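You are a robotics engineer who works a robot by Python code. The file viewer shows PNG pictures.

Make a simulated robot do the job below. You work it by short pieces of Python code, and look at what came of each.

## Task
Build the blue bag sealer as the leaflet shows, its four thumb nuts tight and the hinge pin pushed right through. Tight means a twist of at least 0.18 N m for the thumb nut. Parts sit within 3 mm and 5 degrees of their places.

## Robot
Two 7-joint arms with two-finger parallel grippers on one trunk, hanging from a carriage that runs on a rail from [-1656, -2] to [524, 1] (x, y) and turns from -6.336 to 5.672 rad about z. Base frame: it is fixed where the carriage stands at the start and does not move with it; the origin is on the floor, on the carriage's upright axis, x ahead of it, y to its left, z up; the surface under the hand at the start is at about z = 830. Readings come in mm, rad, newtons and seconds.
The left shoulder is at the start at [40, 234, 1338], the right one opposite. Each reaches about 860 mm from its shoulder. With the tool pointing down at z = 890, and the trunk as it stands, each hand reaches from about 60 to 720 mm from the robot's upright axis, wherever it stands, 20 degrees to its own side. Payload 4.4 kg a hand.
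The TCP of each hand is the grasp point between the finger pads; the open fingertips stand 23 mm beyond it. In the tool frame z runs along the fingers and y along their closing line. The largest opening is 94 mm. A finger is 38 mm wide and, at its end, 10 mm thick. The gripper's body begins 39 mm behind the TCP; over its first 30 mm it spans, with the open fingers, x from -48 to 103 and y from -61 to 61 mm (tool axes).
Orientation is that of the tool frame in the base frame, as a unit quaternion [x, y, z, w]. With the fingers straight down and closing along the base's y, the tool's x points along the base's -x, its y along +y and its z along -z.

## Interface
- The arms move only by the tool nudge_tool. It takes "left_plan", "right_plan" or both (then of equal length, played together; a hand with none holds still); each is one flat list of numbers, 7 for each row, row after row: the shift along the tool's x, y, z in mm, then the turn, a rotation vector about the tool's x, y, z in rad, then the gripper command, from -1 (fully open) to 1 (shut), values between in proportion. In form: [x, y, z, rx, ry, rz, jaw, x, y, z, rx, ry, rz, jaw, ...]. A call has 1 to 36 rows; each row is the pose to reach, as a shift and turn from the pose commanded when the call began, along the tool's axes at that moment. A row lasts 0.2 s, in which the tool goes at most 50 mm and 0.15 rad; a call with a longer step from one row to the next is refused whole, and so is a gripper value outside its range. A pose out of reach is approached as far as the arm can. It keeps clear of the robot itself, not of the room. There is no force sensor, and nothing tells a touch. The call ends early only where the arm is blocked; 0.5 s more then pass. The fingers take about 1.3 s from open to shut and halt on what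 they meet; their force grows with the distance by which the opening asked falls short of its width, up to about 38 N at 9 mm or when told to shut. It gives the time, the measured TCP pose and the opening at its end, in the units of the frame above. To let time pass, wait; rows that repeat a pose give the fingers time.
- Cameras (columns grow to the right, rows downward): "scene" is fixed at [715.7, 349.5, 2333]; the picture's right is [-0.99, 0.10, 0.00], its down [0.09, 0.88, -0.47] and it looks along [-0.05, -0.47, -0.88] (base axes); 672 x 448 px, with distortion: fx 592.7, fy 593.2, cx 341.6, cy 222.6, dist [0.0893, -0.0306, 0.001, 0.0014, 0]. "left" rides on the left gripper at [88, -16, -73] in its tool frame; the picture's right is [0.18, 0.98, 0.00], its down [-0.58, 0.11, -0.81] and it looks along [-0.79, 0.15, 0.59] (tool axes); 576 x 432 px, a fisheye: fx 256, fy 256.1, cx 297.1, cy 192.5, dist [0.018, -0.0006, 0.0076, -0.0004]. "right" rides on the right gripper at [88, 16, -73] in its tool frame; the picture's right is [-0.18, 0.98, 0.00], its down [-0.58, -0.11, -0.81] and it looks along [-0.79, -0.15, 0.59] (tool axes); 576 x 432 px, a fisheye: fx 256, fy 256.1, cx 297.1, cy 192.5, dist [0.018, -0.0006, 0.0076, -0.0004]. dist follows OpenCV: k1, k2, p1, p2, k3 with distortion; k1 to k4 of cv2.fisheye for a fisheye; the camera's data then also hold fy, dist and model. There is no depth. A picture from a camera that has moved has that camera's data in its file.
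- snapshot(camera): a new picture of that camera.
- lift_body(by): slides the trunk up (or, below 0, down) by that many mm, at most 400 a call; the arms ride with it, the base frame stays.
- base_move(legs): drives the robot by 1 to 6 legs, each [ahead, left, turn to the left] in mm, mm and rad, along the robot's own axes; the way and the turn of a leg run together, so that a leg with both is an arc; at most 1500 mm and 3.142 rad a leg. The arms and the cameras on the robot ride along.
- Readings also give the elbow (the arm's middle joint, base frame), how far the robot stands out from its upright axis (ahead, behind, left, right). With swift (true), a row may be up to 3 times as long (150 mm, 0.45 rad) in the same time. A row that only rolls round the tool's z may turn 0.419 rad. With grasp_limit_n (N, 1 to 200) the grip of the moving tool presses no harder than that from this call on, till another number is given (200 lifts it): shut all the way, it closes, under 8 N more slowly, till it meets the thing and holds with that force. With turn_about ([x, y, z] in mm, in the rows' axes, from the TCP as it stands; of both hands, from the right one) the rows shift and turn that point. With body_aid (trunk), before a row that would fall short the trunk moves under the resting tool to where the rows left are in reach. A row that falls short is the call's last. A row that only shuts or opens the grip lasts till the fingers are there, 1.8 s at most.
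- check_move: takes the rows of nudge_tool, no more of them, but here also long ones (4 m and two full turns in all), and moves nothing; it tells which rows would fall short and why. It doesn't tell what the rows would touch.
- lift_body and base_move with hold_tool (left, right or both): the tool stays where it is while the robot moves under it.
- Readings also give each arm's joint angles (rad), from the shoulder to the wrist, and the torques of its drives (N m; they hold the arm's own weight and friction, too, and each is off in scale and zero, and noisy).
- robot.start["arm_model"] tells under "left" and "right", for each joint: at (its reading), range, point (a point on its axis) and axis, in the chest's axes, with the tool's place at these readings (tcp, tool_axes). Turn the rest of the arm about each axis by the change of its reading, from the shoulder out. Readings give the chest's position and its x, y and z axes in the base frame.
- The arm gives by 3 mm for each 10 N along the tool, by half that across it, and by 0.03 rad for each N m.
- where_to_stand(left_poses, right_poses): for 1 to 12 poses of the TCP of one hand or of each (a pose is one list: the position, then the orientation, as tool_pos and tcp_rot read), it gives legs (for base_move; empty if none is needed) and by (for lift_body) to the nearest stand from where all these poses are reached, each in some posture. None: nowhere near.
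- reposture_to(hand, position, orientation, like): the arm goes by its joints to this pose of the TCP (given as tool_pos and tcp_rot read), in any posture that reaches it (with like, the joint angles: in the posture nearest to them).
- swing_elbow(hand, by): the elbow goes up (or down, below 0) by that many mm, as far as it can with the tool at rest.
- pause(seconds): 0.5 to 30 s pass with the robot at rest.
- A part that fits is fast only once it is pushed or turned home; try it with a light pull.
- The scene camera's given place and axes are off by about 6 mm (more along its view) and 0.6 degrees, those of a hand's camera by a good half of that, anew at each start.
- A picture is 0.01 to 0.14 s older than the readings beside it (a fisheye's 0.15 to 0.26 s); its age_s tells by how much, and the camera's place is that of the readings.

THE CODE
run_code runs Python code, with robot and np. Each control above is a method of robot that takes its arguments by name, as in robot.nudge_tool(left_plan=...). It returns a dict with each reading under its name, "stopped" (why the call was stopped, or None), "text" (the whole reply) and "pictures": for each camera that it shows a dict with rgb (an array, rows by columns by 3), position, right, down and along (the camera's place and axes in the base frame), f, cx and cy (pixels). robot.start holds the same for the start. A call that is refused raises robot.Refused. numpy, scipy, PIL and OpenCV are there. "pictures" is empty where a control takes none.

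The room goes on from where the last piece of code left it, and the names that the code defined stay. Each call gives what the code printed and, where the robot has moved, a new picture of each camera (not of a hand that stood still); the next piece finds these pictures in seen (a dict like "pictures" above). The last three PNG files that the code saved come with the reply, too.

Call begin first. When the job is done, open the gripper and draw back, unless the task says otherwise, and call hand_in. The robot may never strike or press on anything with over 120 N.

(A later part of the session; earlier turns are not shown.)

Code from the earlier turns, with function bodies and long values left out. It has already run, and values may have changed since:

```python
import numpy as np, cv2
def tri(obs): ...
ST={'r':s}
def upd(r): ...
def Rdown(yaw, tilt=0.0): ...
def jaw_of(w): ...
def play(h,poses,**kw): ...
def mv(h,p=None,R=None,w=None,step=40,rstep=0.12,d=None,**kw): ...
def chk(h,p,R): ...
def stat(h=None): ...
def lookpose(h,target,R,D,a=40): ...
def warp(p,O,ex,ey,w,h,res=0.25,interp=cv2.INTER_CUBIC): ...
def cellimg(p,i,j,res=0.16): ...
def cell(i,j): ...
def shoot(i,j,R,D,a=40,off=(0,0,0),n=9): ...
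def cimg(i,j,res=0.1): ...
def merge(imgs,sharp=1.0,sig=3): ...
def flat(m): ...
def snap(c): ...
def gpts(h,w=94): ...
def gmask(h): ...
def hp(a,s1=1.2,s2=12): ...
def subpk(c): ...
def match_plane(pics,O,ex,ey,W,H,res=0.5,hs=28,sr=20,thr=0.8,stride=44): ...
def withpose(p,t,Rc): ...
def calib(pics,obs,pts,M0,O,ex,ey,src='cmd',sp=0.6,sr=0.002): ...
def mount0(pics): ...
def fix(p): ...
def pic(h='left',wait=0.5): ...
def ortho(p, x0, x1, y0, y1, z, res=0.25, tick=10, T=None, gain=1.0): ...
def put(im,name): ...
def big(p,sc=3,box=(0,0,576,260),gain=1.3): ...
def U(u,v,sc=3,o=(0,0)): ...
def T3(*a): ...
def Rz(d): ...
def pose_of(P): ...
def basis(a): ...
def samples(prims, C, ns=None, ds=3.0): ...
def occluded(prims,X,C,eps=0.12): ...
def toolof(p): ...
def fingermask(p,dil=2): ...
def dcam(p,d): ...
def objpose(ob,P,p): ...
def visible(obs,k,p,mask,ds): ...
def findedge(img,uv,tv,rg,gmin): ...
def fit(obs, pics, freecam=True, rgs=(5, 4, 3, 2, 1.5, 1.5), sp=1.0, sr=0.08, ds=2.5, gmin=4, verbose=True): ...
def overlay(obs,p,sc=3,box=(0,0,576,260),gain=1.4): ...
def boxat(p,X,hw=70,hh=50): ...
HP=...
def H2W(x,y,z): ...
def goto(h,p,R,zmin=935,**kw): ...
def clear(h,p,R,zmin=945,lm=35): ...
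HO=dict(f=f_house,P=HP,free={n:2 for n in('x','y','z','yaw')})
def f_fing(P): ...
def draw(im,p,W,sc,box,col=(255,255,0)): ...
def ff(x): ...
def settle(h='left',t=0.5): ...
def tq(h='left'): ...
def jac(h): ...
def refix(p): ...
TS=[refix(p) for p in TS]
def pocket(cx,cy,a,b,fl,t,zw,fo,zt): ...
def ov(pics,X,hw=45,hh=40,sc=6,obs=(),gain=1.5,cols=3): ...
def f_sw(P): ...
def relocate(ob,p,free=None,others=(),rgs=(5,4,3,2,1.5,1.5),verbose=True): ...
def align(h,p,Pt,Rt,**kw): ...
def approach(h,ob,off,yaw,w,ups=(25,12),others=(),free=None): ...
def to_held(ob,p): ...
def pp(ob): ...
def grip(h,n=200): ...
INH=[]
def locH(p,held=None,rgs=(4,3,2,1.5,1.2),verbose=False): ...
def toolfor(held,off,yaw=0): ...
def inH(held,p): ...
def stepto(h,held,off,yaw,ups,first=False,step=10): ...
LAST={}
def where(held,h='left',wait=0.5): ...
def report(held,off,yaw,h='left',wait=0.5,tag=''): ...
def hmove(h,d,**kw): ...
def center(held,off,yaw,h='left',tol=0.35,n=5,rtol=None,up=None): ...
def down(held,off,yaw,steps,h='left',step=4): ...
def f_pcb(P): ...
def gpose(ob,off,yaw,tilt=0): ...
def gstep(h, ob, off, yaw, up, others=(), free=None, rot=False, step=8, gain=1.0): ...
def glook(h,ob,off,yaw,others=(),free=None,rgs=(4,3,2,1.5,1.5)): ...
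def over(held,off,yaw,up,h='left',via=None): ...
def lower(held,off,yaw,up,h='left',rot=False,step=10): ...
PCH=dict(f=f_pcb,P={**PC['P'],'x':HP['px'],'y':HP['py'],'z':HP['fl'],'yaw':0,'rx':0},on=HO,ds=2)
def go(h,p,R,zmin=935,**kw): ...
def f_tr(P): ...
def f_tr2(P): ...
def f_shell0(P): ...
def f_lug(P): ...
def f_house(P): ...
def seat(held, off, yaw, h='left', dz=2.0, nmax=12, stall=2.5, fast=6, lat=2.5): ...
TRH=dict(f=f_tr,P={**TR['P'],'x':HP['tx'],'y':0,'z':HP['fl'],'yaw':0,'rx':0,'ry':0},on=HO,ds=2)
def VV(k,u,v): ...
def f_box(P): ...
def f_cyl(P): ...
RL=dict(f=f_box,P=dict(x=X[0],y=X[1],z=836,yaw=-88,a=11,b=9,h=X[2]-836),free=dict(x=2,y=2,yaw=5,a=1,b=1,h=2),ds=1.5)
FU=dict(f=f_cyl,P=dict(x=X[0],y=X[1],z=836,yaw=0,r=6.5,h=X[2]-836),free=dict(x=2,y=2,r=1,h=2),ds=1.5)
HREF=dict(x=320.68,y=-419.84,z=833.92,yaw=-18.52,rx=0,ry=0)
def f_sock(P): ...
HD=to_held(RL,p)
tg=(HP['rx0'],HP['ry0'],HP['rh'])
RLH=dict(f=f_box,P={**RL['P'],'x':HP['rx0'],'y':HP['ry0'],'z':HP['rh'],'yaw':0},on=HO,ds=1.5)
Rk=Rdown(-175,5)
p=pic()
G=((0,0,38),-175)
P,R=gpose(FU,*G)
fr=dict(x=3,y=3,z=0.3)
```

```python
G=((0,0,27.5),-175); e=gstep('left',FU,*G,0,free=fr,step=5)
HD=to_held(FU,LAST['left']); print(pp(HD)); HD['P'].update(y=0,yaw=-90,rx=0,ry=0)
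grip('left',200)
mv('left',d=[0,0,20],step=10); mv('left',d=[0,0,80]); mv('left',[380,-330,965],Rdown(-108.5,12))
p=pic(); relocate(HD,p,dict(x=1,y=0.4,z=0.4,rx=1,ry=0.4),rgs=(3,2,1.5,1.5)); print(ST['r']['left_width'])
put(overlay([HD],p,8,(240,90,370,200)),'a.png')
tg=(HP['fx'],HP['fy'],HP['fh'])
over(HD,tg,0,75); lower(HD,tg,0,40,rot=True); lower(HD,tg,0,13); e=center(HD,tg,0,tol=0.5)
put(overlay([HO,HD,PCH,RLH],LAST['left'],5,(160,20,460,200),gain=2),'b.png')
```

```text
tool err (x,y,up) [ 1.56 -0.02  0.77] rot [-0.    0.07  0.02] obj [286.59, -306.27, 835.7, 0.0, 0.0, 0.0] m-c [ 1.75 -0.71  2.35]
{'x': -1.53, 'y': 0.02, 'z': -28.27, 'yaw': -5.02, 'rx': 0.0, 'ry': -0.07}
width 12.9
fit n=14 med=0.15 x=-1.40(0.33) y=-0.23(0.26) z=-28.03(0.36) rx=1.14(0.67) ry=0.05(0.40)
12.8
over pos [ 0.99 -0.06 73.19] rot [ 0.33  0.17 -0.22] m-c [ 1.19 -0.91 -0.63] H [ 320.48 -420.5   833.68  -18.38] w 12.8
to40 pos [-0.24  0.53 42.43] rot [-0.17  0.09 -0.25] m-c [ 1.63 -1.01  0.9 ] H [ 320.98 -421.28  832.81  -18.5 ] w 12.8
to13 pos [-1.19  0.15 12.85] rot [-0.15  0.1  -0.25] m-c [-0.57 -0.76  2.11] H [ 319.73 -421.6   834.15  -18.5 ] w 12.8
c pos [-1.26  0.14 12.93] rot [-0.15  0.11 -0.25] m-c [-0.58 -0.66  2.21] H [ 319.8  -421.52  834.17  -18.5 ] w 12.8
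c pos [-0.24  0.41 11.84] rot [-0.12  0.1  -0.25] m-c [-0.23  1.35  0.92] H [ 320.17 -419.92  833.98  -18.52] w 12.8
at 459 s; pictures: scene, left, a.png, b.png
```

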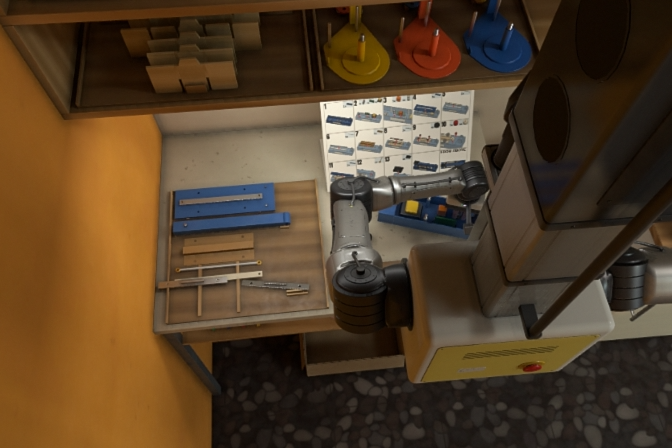

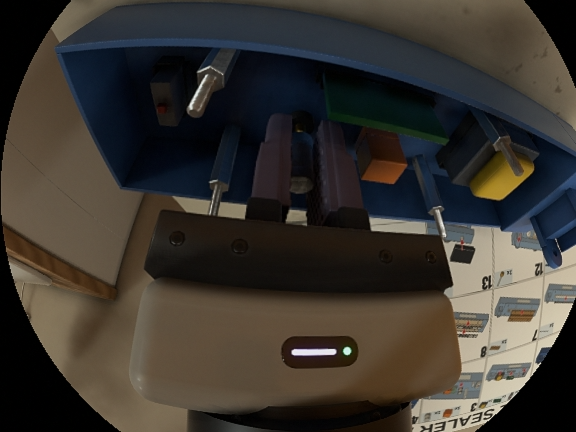

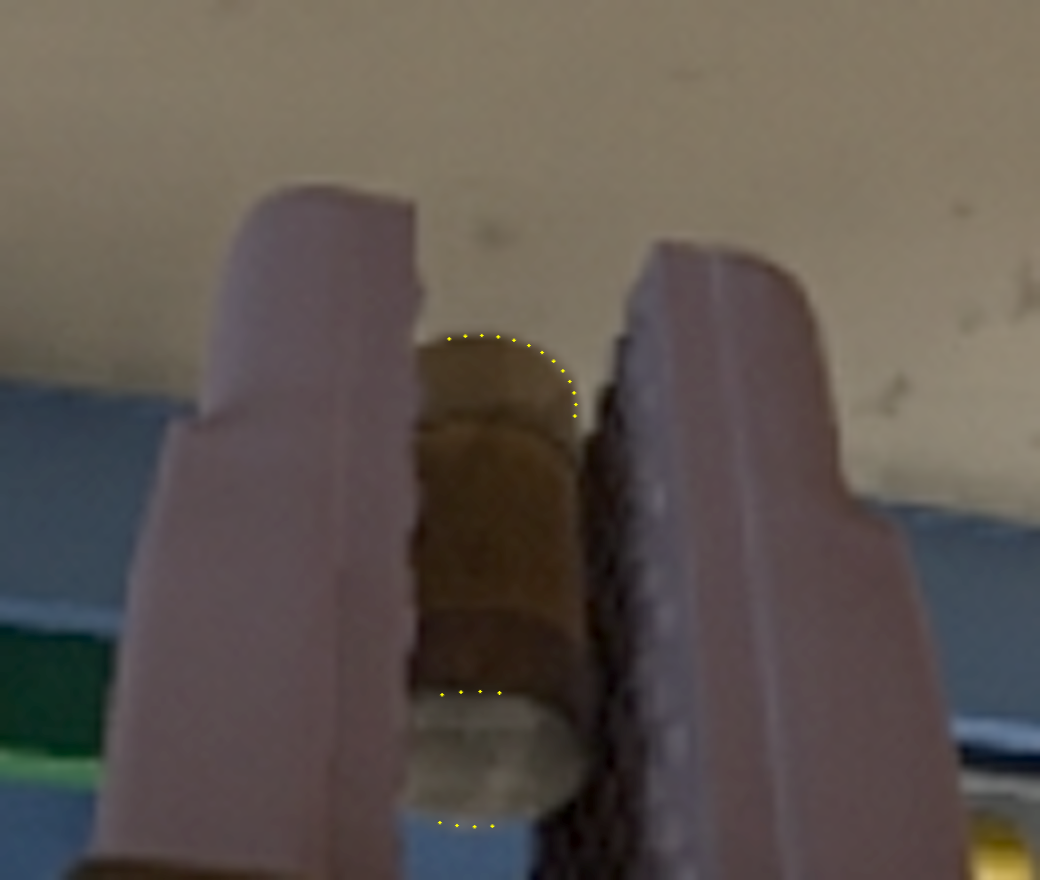

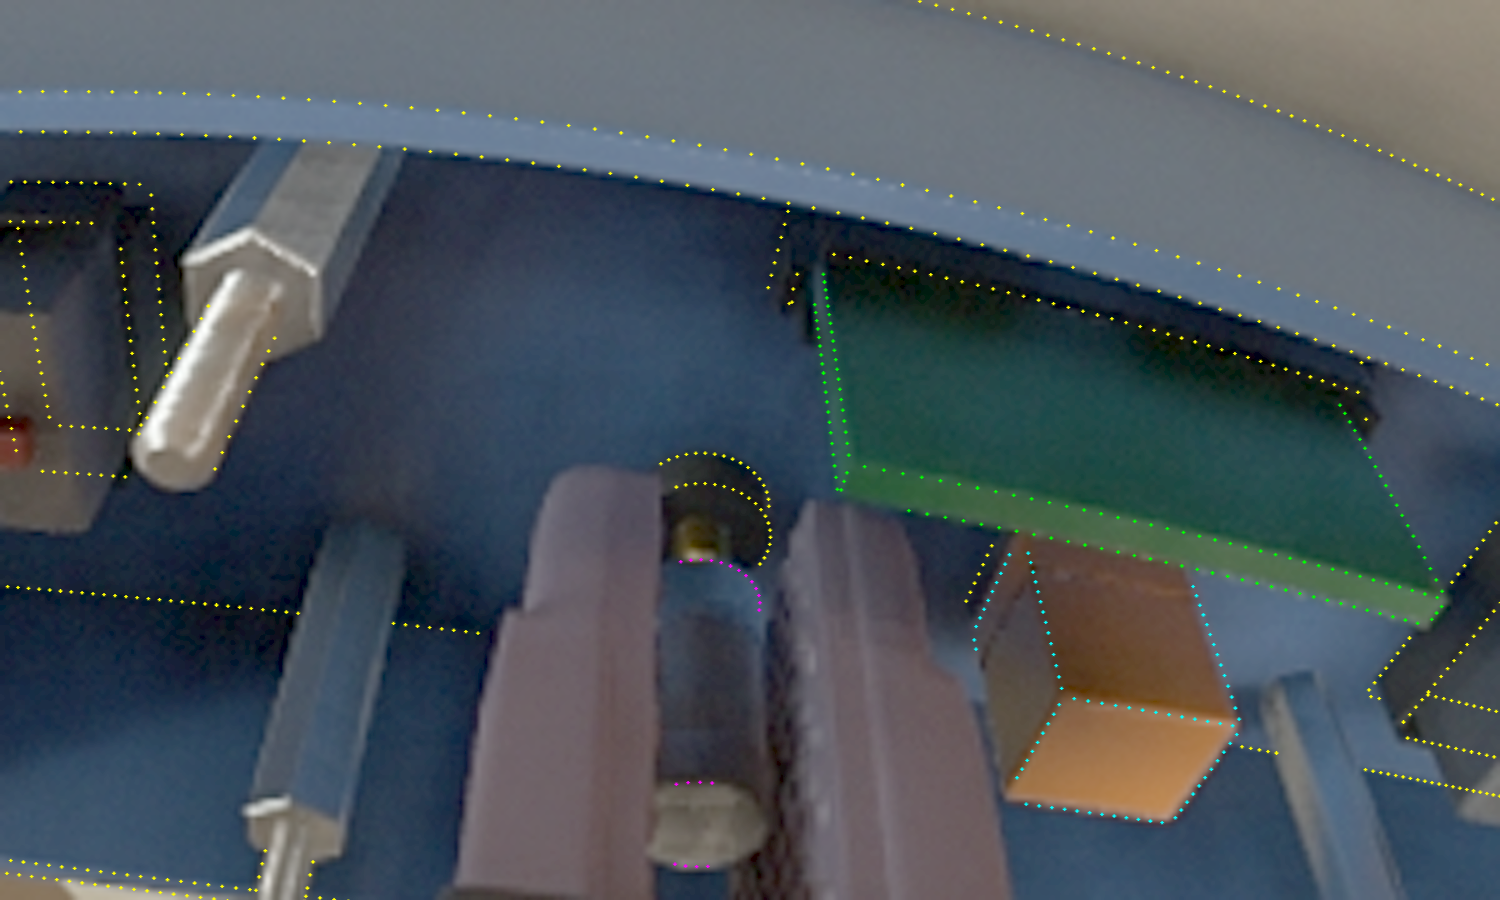

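```python
e,lag=seat(HD,tg,0,fast=20,stall=3)
if e[2]<6: e,lag=seat(HD,tg,0,fast=20,stall=4.5,dz=1.5)
put(overlay([HO,HD,PCH,RLH],LAST['left'],5,(160,20,460,200),gain=2),'b.png')
```

```text
s0 pos [-0.24  0.42 11.84] rot [-0.12  0.1  -0.25] m-c [-0.23  1.35  0.92] H [ 320.17 -419.92  833.98  -18.52] w 12.8
s pos [-0.06 -0.05 10.34] rot [-0.12  0.1  -0.26] m-c [-0.36 -0.23  1.43] H [ 319.95 -421.03  833.94  -18.5 ] w 12.8
s pos [ 0.03 -0.05  8.17] rot [-0.11  0.09 -0.24] m-c [-0.68 -0.23  0.91] H [ 319.57 -420.97  833.61  -18.45] w 12.8
s pos [ 0.34 -0.16  6.23] rot [-0.09  0.02 -0.23] m-c [-0.26 -0.61  1.13] H [ 319.79 -421.13  833.8   -18.49] w 12.8
s pos [ 0.35 -0.18  4.87] rot [-0.08  0.06 -0.24] m-c [ 0.44 -0.63  1.63] H [ 320.45 -421.18  833.63  -18.5 ] w 12.8
s pos [ 0.36 -0.16  4.17] rot [-0.19  0.05 -0.23] m-c [-0.33 -0.4   2.48] H [ 319.68 -420.97  833.2   -18.5 ] w 12.8
s pos [ 0.34 -0.19  2.86] rot [-0.19  0.07 -0.23] m-c [0.78 0.07 3.63] H [ 320.77 -420.51  833.64  -18.52] w 12.8
lag 3.02
s0 pos [ 0.34 -0.19  2.86] rot [-0.19  0.07 -0.23] m-c [0.78 0.07 3.63] H [ 320.78 -420.51  833.65  -18.52] w 12.8
s pos [ 0.33 -0.2   2.31] rot [-0.19  0.06 -0.23] m-c [ 0.88 -0.22  4.03] H [ 320.88 -420.8   833.09  -18.52] w 12.8
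s pos [ 0.3  -0.23  1.5 ] rot [-0.04  0.07 -0.25] m-c [0.02 0.   4.67] H [ 320.07 -420.38  833.04  -18.38] w 12.8
s pos [ 0.31 -0.26 -0.77] rot [-0.07  0.1  -0.25] m-c [-0.43  0.22  4.68] H [ 319.63 -420.25  833.82  -18.47] w 12.8
s pos [ 0.32 -0.25 -0.9 ] rot [-0.    0.09 -0.27] m-c [-0.42  0.2   5.99] H [ 319.64 -420.23  833.75  -18.49] w 12.8
s pos [ 0.33 -0.25 -0.91] rot [ 0.02  0.08 -0.28] m-c [-0.42  0.22  7.47] H [ 319.63 -420.2   833.75  -18.49] w 12.8
s pos [ 0.33 -0.26 -0.94] rot [ 0.03  0.09 -0.29] m-c [-0.43  0.18  8.95] H [ 319.63 -420.22  833.75  -18.48] w 12.8
lag 5.2
at 471 s; pictures: scene, left, b.png
```

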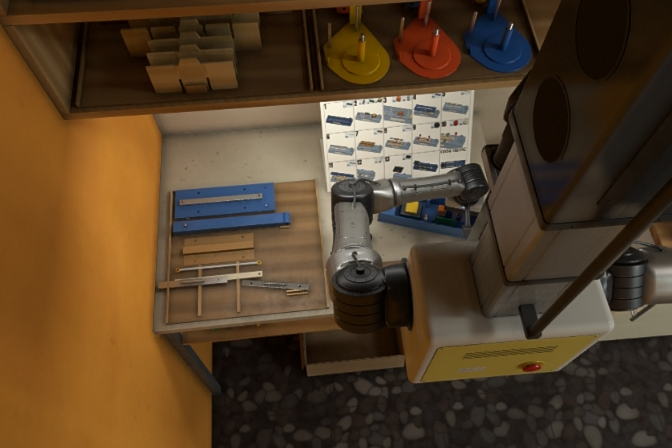

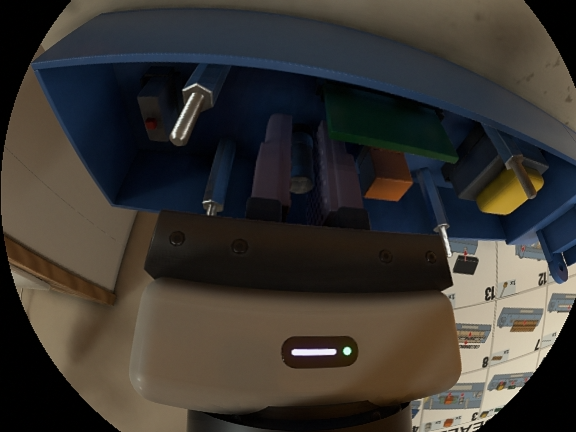

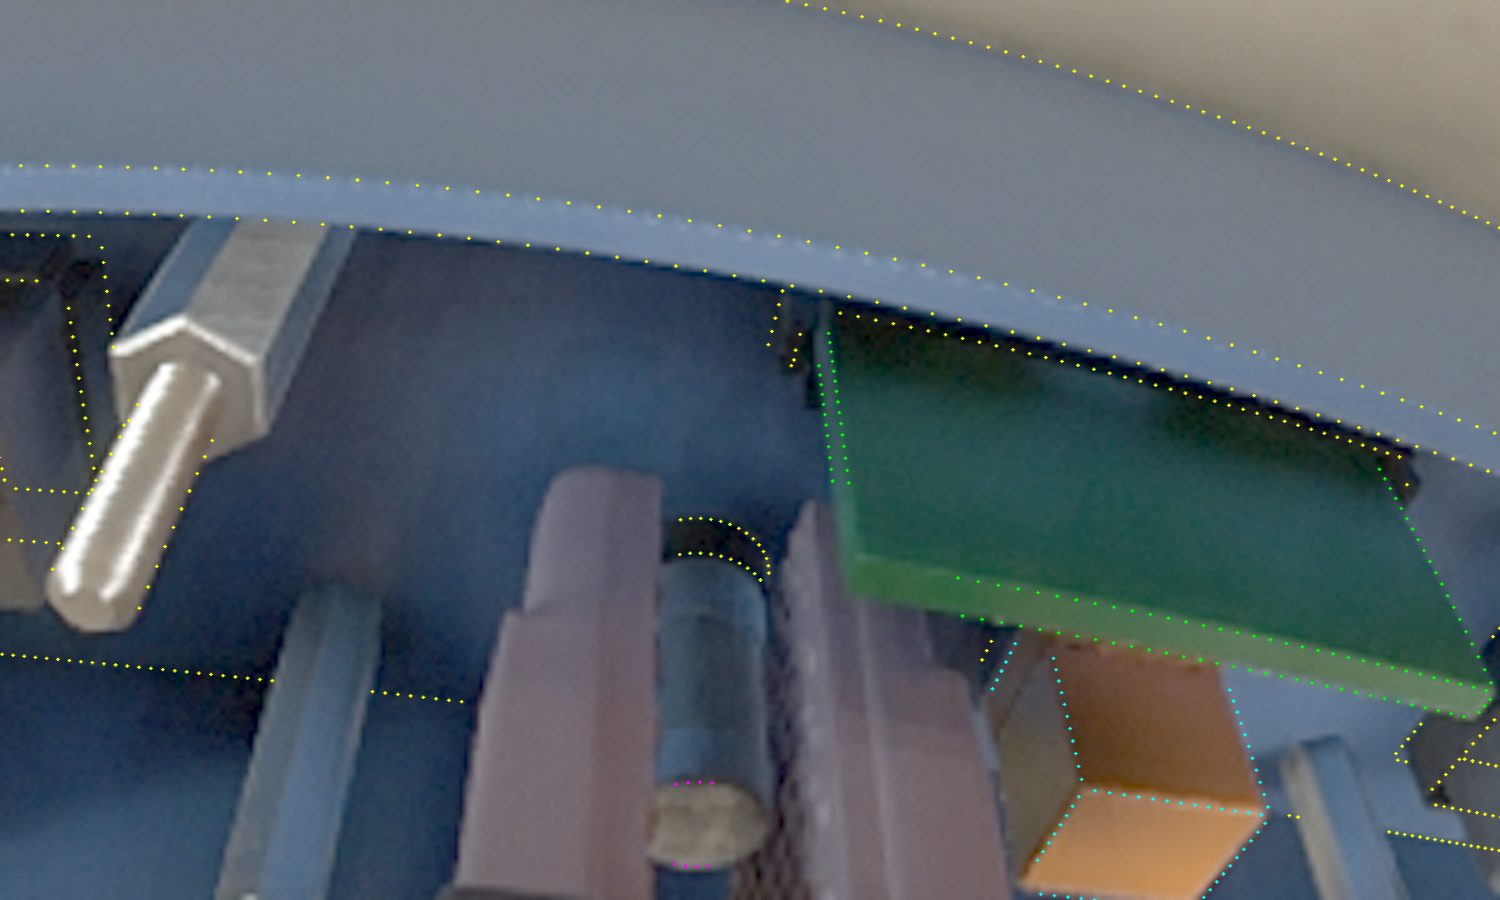

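```python
e=down(HD,tg,0,[-5,-3.5,-1.7]); e=down(HD,tg,0,[1.7])
mv('left',w=20); upd(robot.pause(seconds=0.5))
mv('left',d=[0,0,30],step=6); mv('left',d=[0,0,55],step=15); mv('left',w=94,d=[0,0,10])
FUH=dict(f=f_cyl,P={**FU['P'],'x':HP['fx'],'y':HP['fy'],'z':8.7,'yaw':0},on=HO,ds=1.5); INH.append(FUH)
V=[]
for yaw,tl,tg_ in ((-108,22,(0,0,15)),(-50,8,(0,0,15)),(-165,8,(20,0,15))):
    Rk=Rdown(yaw,tl); go('left',lookpose('left',H2W(*tg_),Rk,235,30),Rk,925); V.append(pic())
HP.update(HREF); HO['free']={}
for o in INH: o['free']=dict(x=1,y=1,z=1,rx=2,ry=2,**({} if o is FUH else {'yaw':2})); o['P'].setdefault('rx',0); o['P'].setdefault('ry',0)
Vf=fit([HO]+INH,V,rgs=(3,2,1.5,1.5),verbose=False)
for n,o in zip(('switch','pcb','trafo','relay','fuse'),INH): print(n,pp(o)); o['free']={}
put(overlay([HO]+INH,Vf[0],4,(80,0,520,200),gain=1.8),'a.png'); put(big(Vf[0],4,(80,0,520,200),1.8),'b.png')
```

```text
d-5.0 pos [ 0.3  -0.25 -0.95] rot [-0.11  0.04 -0.24] m-c [-0.41  0.22  3.98] H [ 319.74 -420.26  833.85  -18.48] w 12.8
d-3.5 pos [ 0.33 -0.23 -0.87] rot [-0.17  0.05 -0.2 ] m-c [-0.22 -0.44  0.16] H [ 319.86 -420.94  833.44  -18.48] w 12.8
d-1.7 pos [ 0.35 -0.22 -0.78] rot [-0.    0.02 -0.03] m-c [-0.27  0.25 -0.93] H [ 319.75 -420.24  833.88  -18.61] w 12.8
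d1.7 pos [ 0.33 -0.23 -0.77] rot [ 0.02  0.1  -0.05] m-c [-0.28  0.22  0.45] H [ 319.77 -420.26  833.58  -18.6 ] w 12.8
switch {'x': -98.13, 'y': -0.97, 'z': 4.64, 'yaw': 0.86, 'rx': -0.57, 'ry': 1.81}
pcb {'x': 9.86, 'y': 17.41, 'z': 3.87, 'yaw': 0.11, 'rx': 0.08, 'ry': -0.22}
trafo {'x': 106.55, 'y': 0.28, 'z': 4.34, 'yaw': 0.41, 'rx': 0.54, 'ry': -0.85}
relay {'x': 21.9, 'y': -17.0, 'z': 8.48, 'yaw': 0.02, 'rx': 0.12, 'ry': -0.25}
fuse {'x': -25.49, 'y': -16.62, 'z': 9.51, 'yaw': 0.0, 'rx': -0.39, 'ry': 0.85}
at 489 s; pictures: scene, left, a.png, b.png
```

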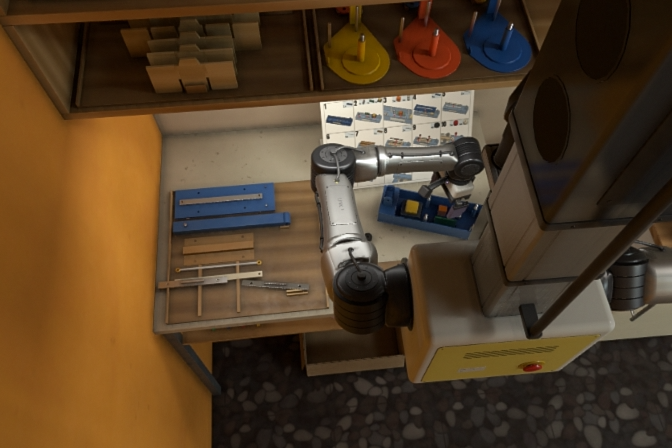

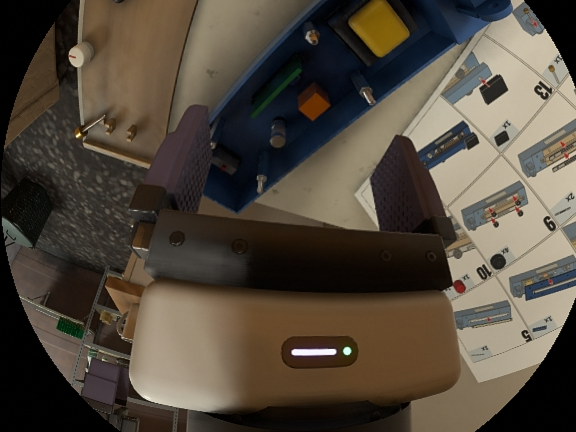

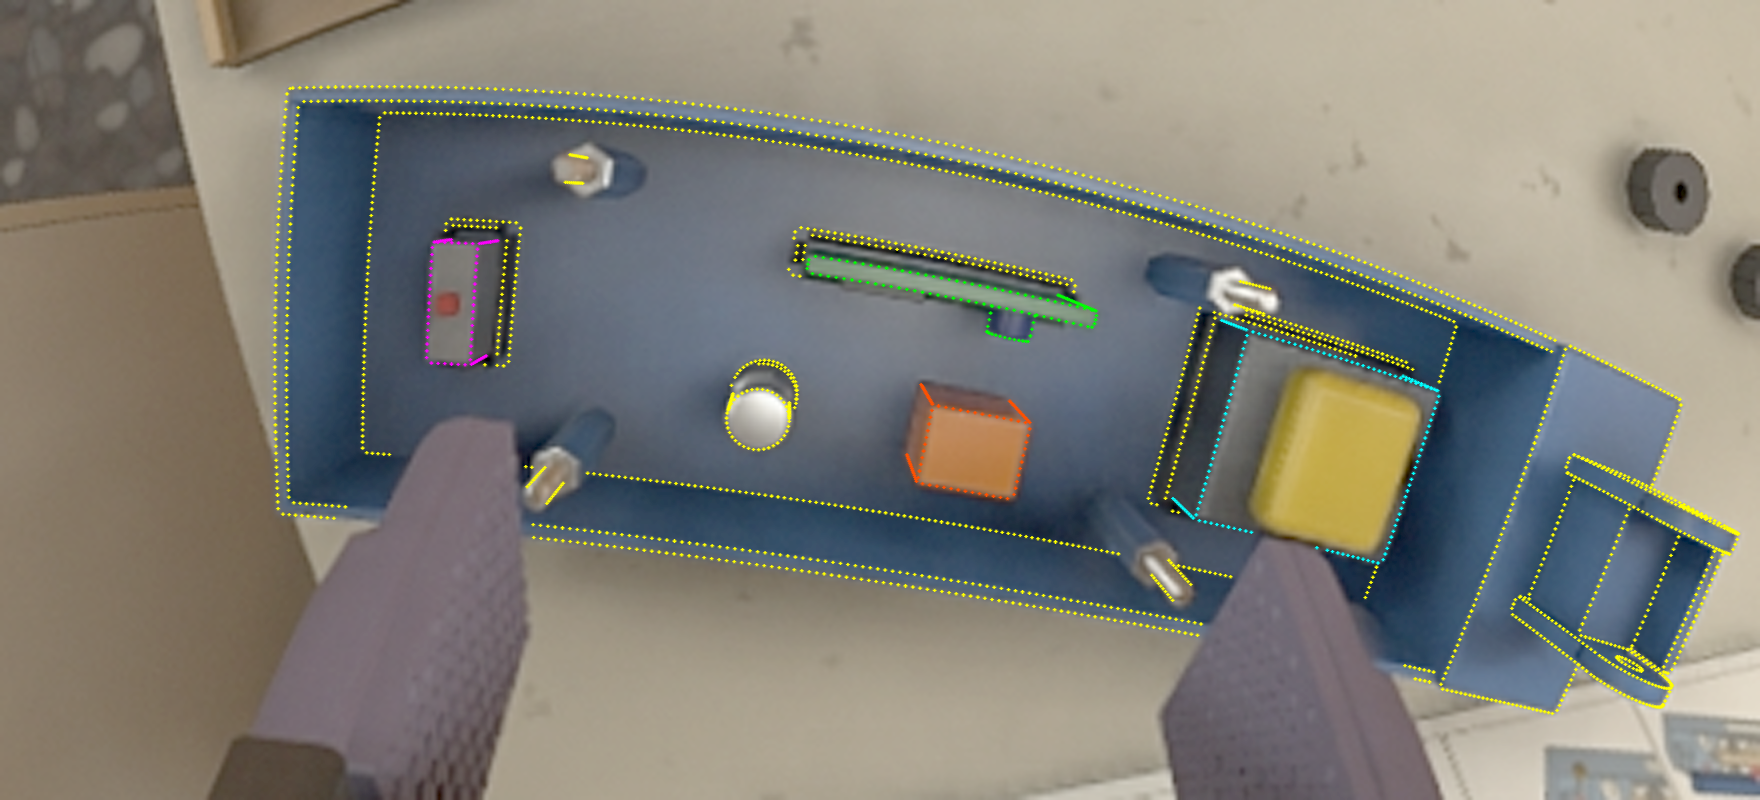

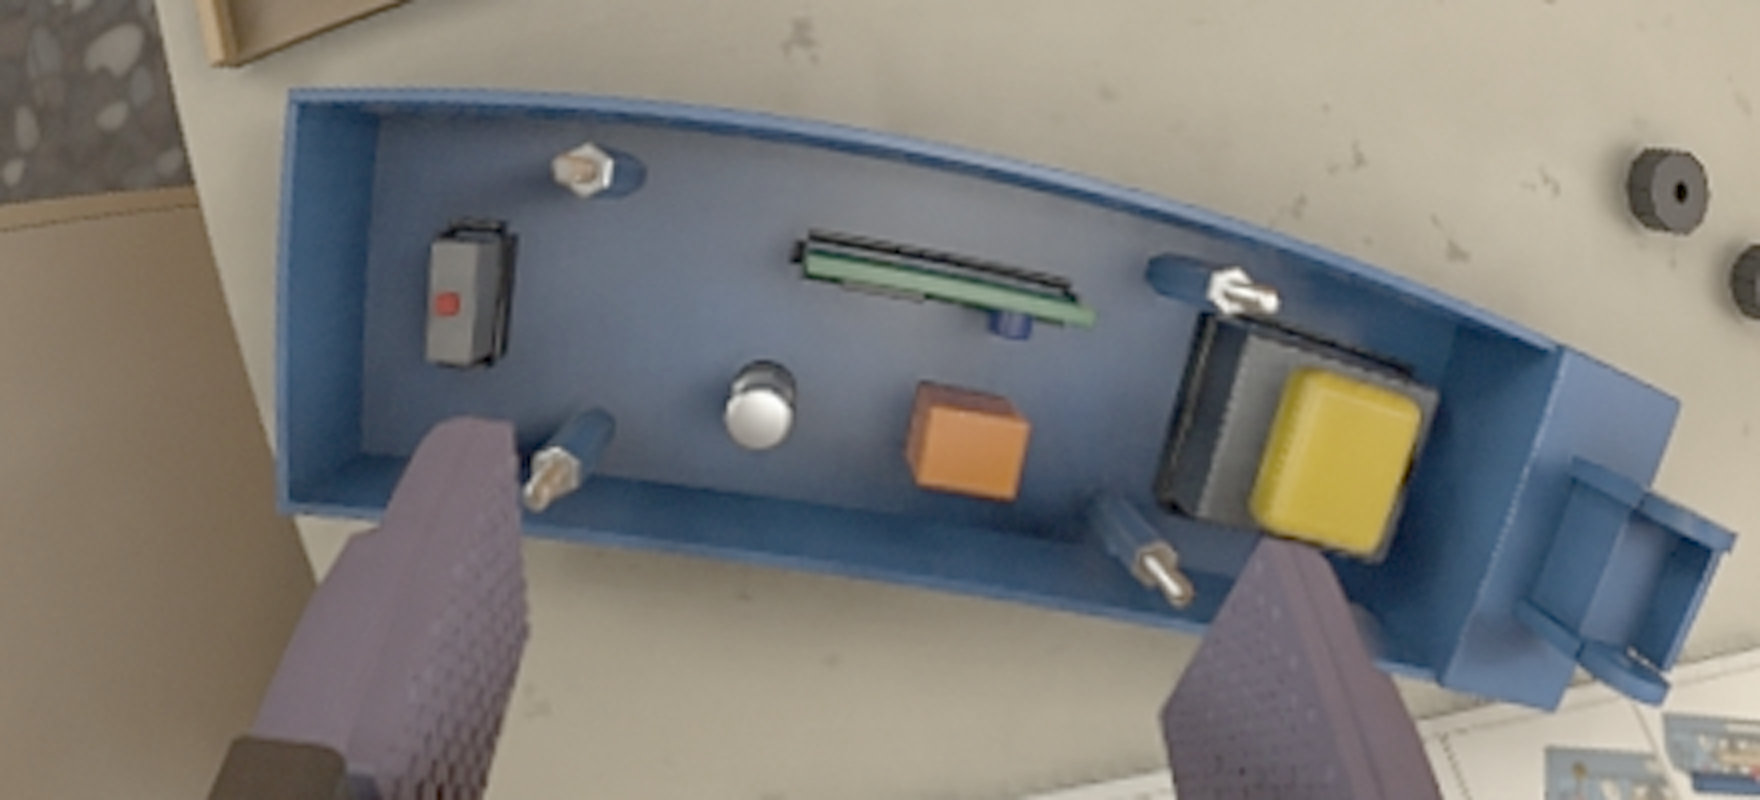

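```python
mv('left',[450,-400,1010],Rdown(-110)); mv('left',[750,-450,990],Rdown(-90,10))
DS=[]
for tg_,yaw,tl,D in (((860,-545,850),-90,20,210),((950,-545,850),-90,20,230),((1010,-545,850),-75,15,220),((950,-540,850),-30,5,230),((950,-530,850),-140,5,230),((950,-400,845),-90,20,230),((1010,-330,845),-90,20,220),((900,-330,845),-90,20,210)):
    Rk=Rdown(yaw,tl); p=lookpose('left',tg_,Rk,D,30)
    if goto('left',p,Rk,895): DS.append(pic()); print(len(DS),p,np.round(ST['r']['left_joint angles'],2),ST['r']['left_elbow'])
put(np.vstack([np.hstack([big(p,1.5) for p in DS[i:i+2]]) for i in range(0,len(DS)-1,2)]),'a.png')
```

```text
1 [ 857.22 -567.85  957.54] [ 1.2   0.78 -1.44  0.92  1.49 -1.66  0.13] [869.8, -313.5, 1198.2]
2 [ 945.43 -564.53  977.18] [ 1.23  0.78 -1.41  0.64  1.44 -1.68 -0.14] [869.5, -316.2, 1207.7]
3 [1009.26 -556.46  968.76] [ 1.25  0.66 -1.34  0.16  1.44 -1.59 -0.26] [835.5, -344.5, 1204.2]
4 [ 935.55 -536.93  977.9 ] [ 1.12  1.08 -1.33  1.18  1.52 -1.38  1.12] [944.6, -230.6, 1214.4]
5 [ 957.83 -517.47  977.9 ] [ 1.14  1.14 -1.4   1.25  1.41 -1.38 -0.74] [954.8, -215.0, 1226.4]
6 [ 945.43 -419.53  972.18] [ 1.11  1.26 -1.46  1.45  1.54 -1.57  0.19] [977.8, -173.0, 1236.0]
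7 [1006.32 -351.19  962.36] [ 1.02  1.44 -1.47  1.49  1.56 -1.48  0.06] [995.4, -117.0, 1256.3]
8 [ 897.22 -352.85  952.54] [ 1.08  1.39 -1.55  1.77  1.53 -1.46  0.39] [992.8, -127.2, 1248.8]
at 511 s; pictures: scene, left, a.png
```

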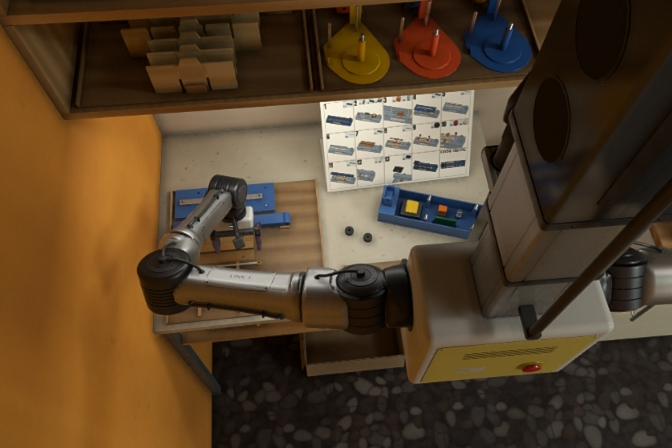

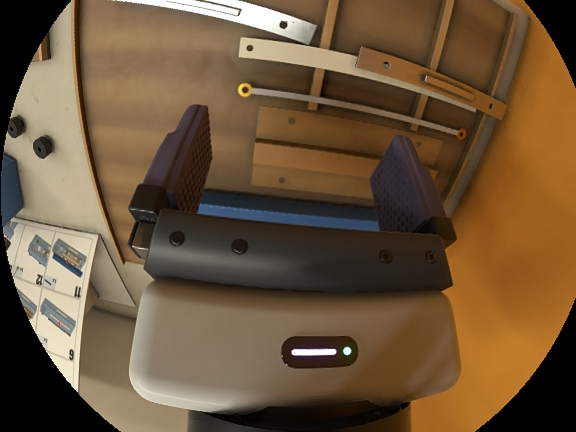

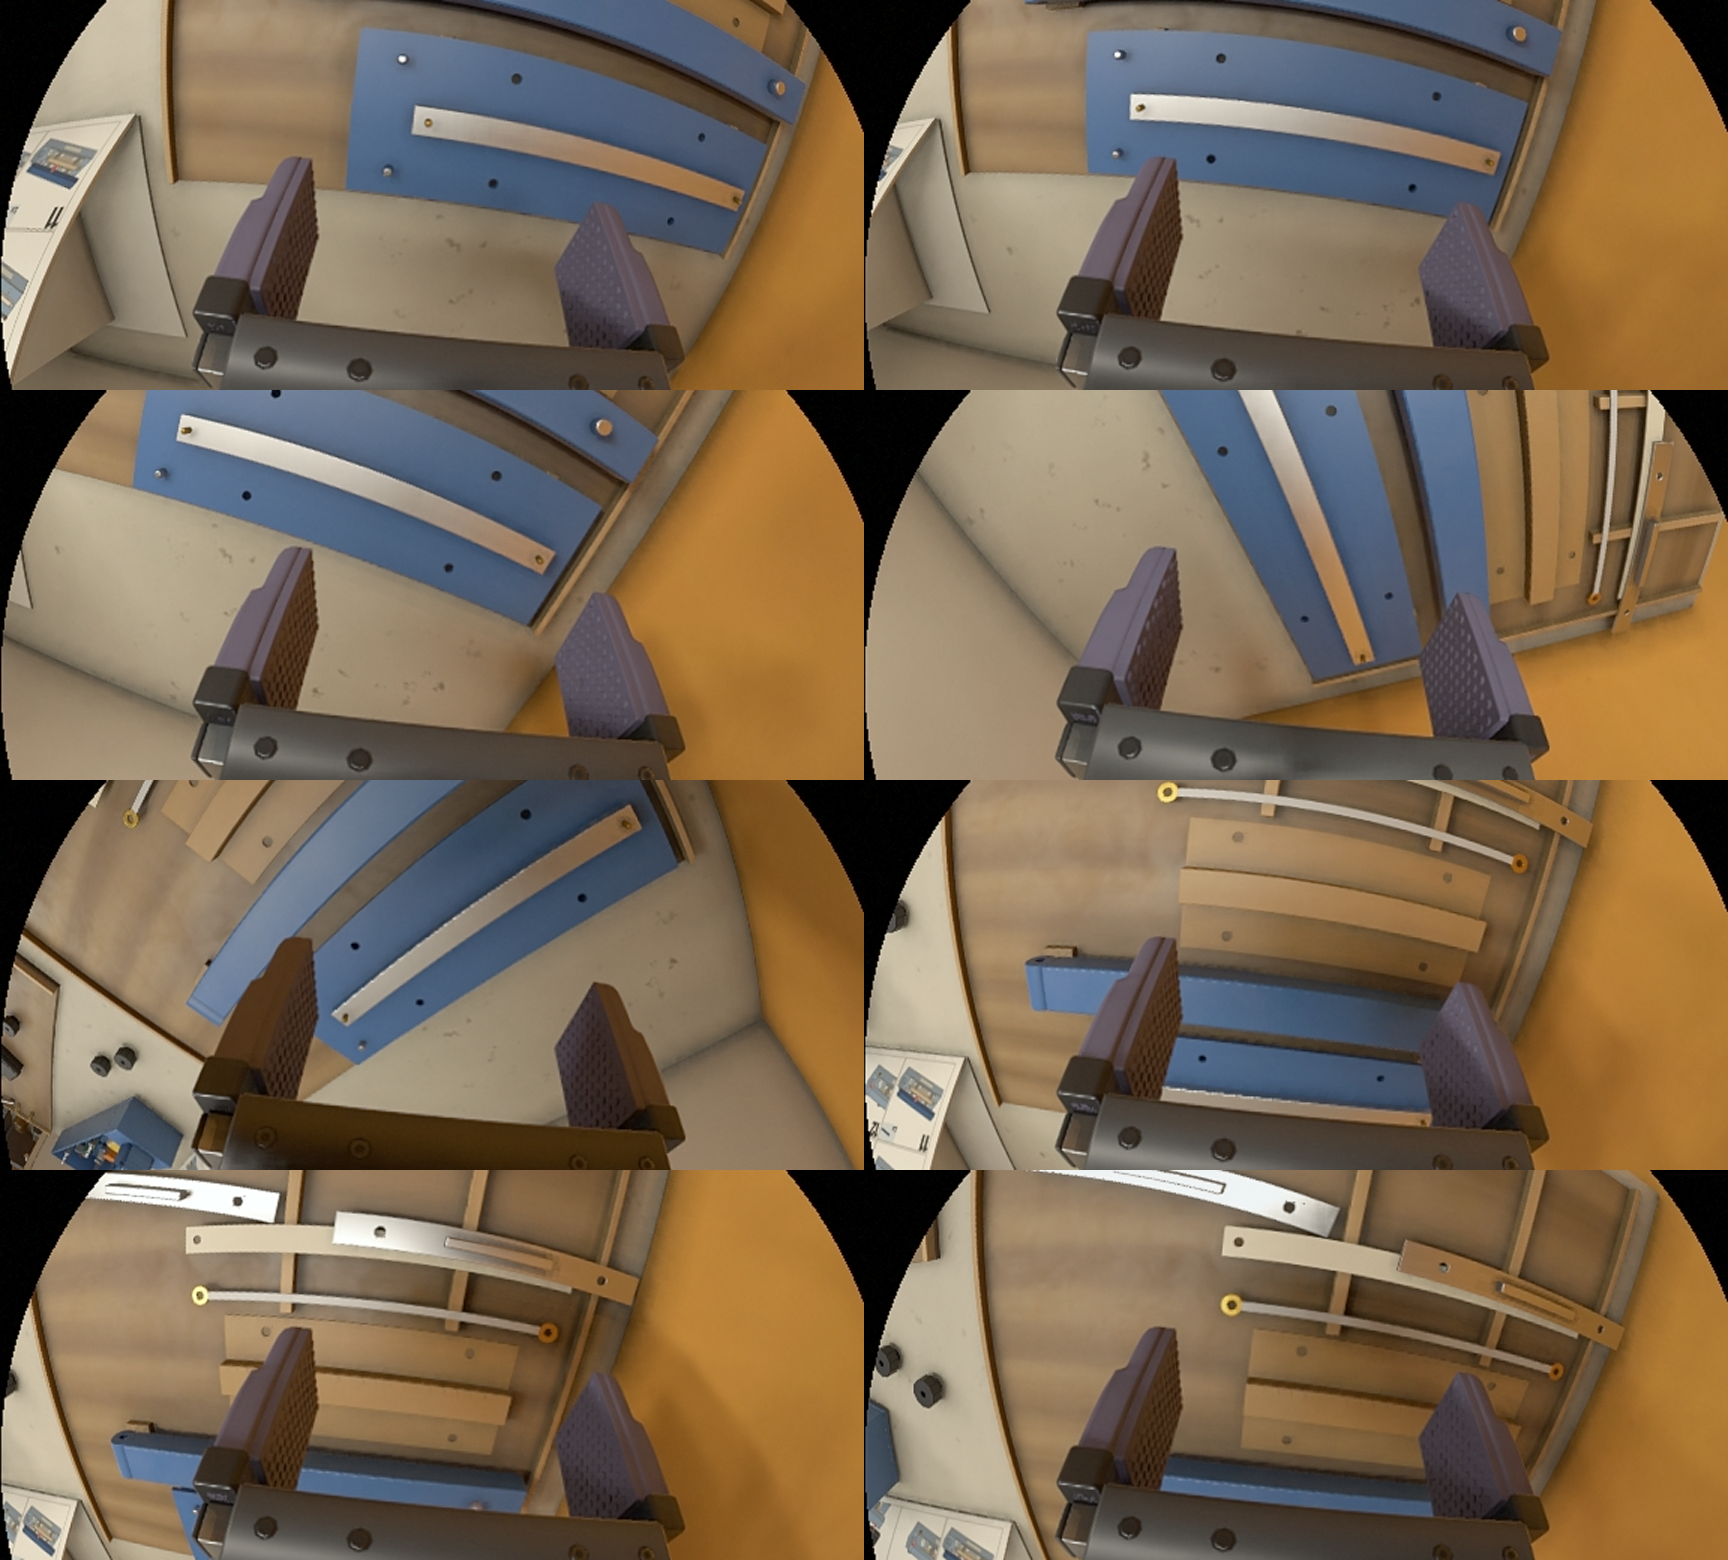

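```python
def DD(k,u,v): return (DS[k],U(u-864*(k%2),v-390*(k//2),1.5))
K={}
K['h1']=tri([DD(0,516,79),DD(1,1221,58),DD(3,1331,411),DD(4,355,946),DD(5,1202,1058)])
K['h2']=tri([DD(0,493,184),DD(1,1211,159),DD(2,246,496),DD(3,1222,451),DD(4,420,1002)])
K['h3']=tri([DD(0,701,137),DD(1,1436,96),DD(2,496,476),DD(3,1389,596),DD(4,526,814)])
K['h4']=tri([DD(0,670,221),DD(1,1412,188),DD(2,448,568),DD(3,1304,619),DD(4,582,898)])
K['peg1']=tri([DD(0,403,59),DD(1,1118,54)]); K['peg2']=tri([DD(0,387,172),DD(1,1116,154),DD(2,158,474),DD(4,361,1047)])
K['post1']=tri([DD(0,428,123),DD(1,1139,108),DD(2,184,431),DD(4,345,1018)]); K['post2']=tri([DD(0,738,201),DD(1,1490,162),DD(2,539,561),DD(4,627,826)])
K['b1']=tri([DD(0,415,106),DD(1,1131,95),DD(2,182,415)]);K['b2']=tri([DD(0,412,135),DD(1,1129,120),DD(2,176,441)])
K['b3']=tri([DD(1,1500,150),DD(2,555,552),DD(4,630,806)])
K['c1']=tri([DD(0,358,28),DD(1,1087,31)]);K['c2']=tri([DD(0,346,190),DD(1,1087,173),DD(2,133,487),DD(4,358,1065)]);K['c3']=tri([DD(1,1528,100),DD(2,603,505)])
o=np.mean([K['h%d'%i][0] for i in (1,2,3,4)],0); ex=K['h1'][0]+K['h2'][0]-K['h3'][0]-K['h4'][0]; yw=np.degrees(np.arctan2(ex[1],ex[0])); print(o,yw)
for k,(X,e) in K.items(): print(k,X,Rz(yw).T@(X-o),np.abs(e).max())
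```

```text
[ 955.06 -542.05  846.9 ] -179.7222783407977
h1 [ 890.32 -511.3   846.36] [ 64.6  -31.06  -0.54] 0.7
h2 [ 890.48 -573.43  846.64] [64.74 31.06 -0.27] 0.7
h3 [1019.67 -510.77  847.23] [-64.76 -30.96   0.32] 0.7
h4 [1019.79 -572.7   847.39] [-64.58  30.96   0.49] 0.7
peg1 [ 829.52 -511.25  851.11] [125.39 -31.41   4.2 ] 0.0
peg2 [ 829.52 -573.31  852.24] [125.69  30.65   5.34] 0.8
post1 [ 847.3  -542.65  858.57] [107.77   0.08  11.66] 0.8
post2 [1061.66 -541.25  860.89] [-106.59   -0.29   13.98] 0.6
b1 [ 839.49 -535.5   852.58] [115.54  -7.11   5.67] 0.6
b2 [ 840.05 -550.63  854.7 ] [115.06   8.02   7.79] 0.2
b3 [1068.47 -532.81  858.37] [-113.45   -8.69   11.47] 1.2
c1 [ 802.86 -496.49  841.56] [151.99 -46.3   -5.35] 0.3
c2 [ 806.25 -588.52  846.93] [149.04  45.75   0.03] 0.3
c3 [1081.68 -494.57  851.64] [-126.84  -46.86    4.73] 0.4
at 511 s; pictures: none, as the robot has not moved
```

```python
def f_deck(P):
    t=P['t']; pr=[('box',P['x0'],P['x1'],-P['w'],P['w'],0,t,'t'),('box',-P['bl'],P['bl'],-P['bw'],P['bw'],t,t+P['bh'],'tb')]
    for sx in(-1,1):
        for sy in(-1,1): pr+=[('circ',(sx*P['sx'],sy*P['sy'],t),'z',P['hr'])]
        pr+=[('cyl',(sx*P['px'],0,t+P['bh']),'z',P['pr'],P['ph'],'v'),('cyl',(P['gx'],sx*P['gy'],t),'z',P['gr'],P['gh'],'vt')]
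    return pr
DK=dict(f=f_deck,P=dict(x=o[0],y=o[1],z=843.8,yaw=yw,rx=0,ry=0,t=3.2,x0=-129,x1=149,w=45.7,bl=114,bw=8,bh=8,sx=64.7,sy=31,hr=3.2,px=107,pr=2,ph=6,gx=125.5,gy=31,gr=2.5,gh=6),ds=3)
Vd=DS[:6]+TS[:3]
DK['free']=dict(x=2,y=2,z=2,yaw=1,bh=3); fit([DK],Vd,rgs=(4,3,2))
DK['free']={k:2 for k in DK['P'] if k not in('t','ph','pr','gr')}
Vf=fit([DK],Vd,rgs=(3,2,2,1.5,1.5,1.2))
put(np.vstack([overlay([DK],Vf[1],4.5,(130,10,470,165)),overlay([DK],Vf[4],4.5,(170,0,510,200))]),'a.png')
put(np.vstack([ov([Vf[0],Vf[1],Vf[6]],(835,-535,852),40,40,7,[DK]),ov([Vf[2],Vf[3],Vf[4]],(1060,-541,856),40,40,7,[DK])]),'b.png')
```

```text
fit n=4007 med=0.23 x=954.22(0.35) y=-541.76(0.35) z=845.61(0.35) yaw=-179.72(0.03) bh=7.00(0.08)
fit n=3935 med=0.17 x=954.70(0.41) y=-542.02(0.41) z=844.58(0.72) yaw=-179.69(0.03) rx=0.09(0.10) ry=0.19(0.06) x0=-129.76(0.41) x1=149.68(0.45) w=45.87(0.14) bl=115.70(0.35) bw=7.83(0.03) bh=7.35(0.11) sx=64.81(0.20) sy=30.88(0.11) hr=2.58(0.05) px=107.72(0.34) gx=125.31(0.39) gy=30.54(0.14) gh=6.66(0.28)
at 511 s; pictures: a.png, b.png
```

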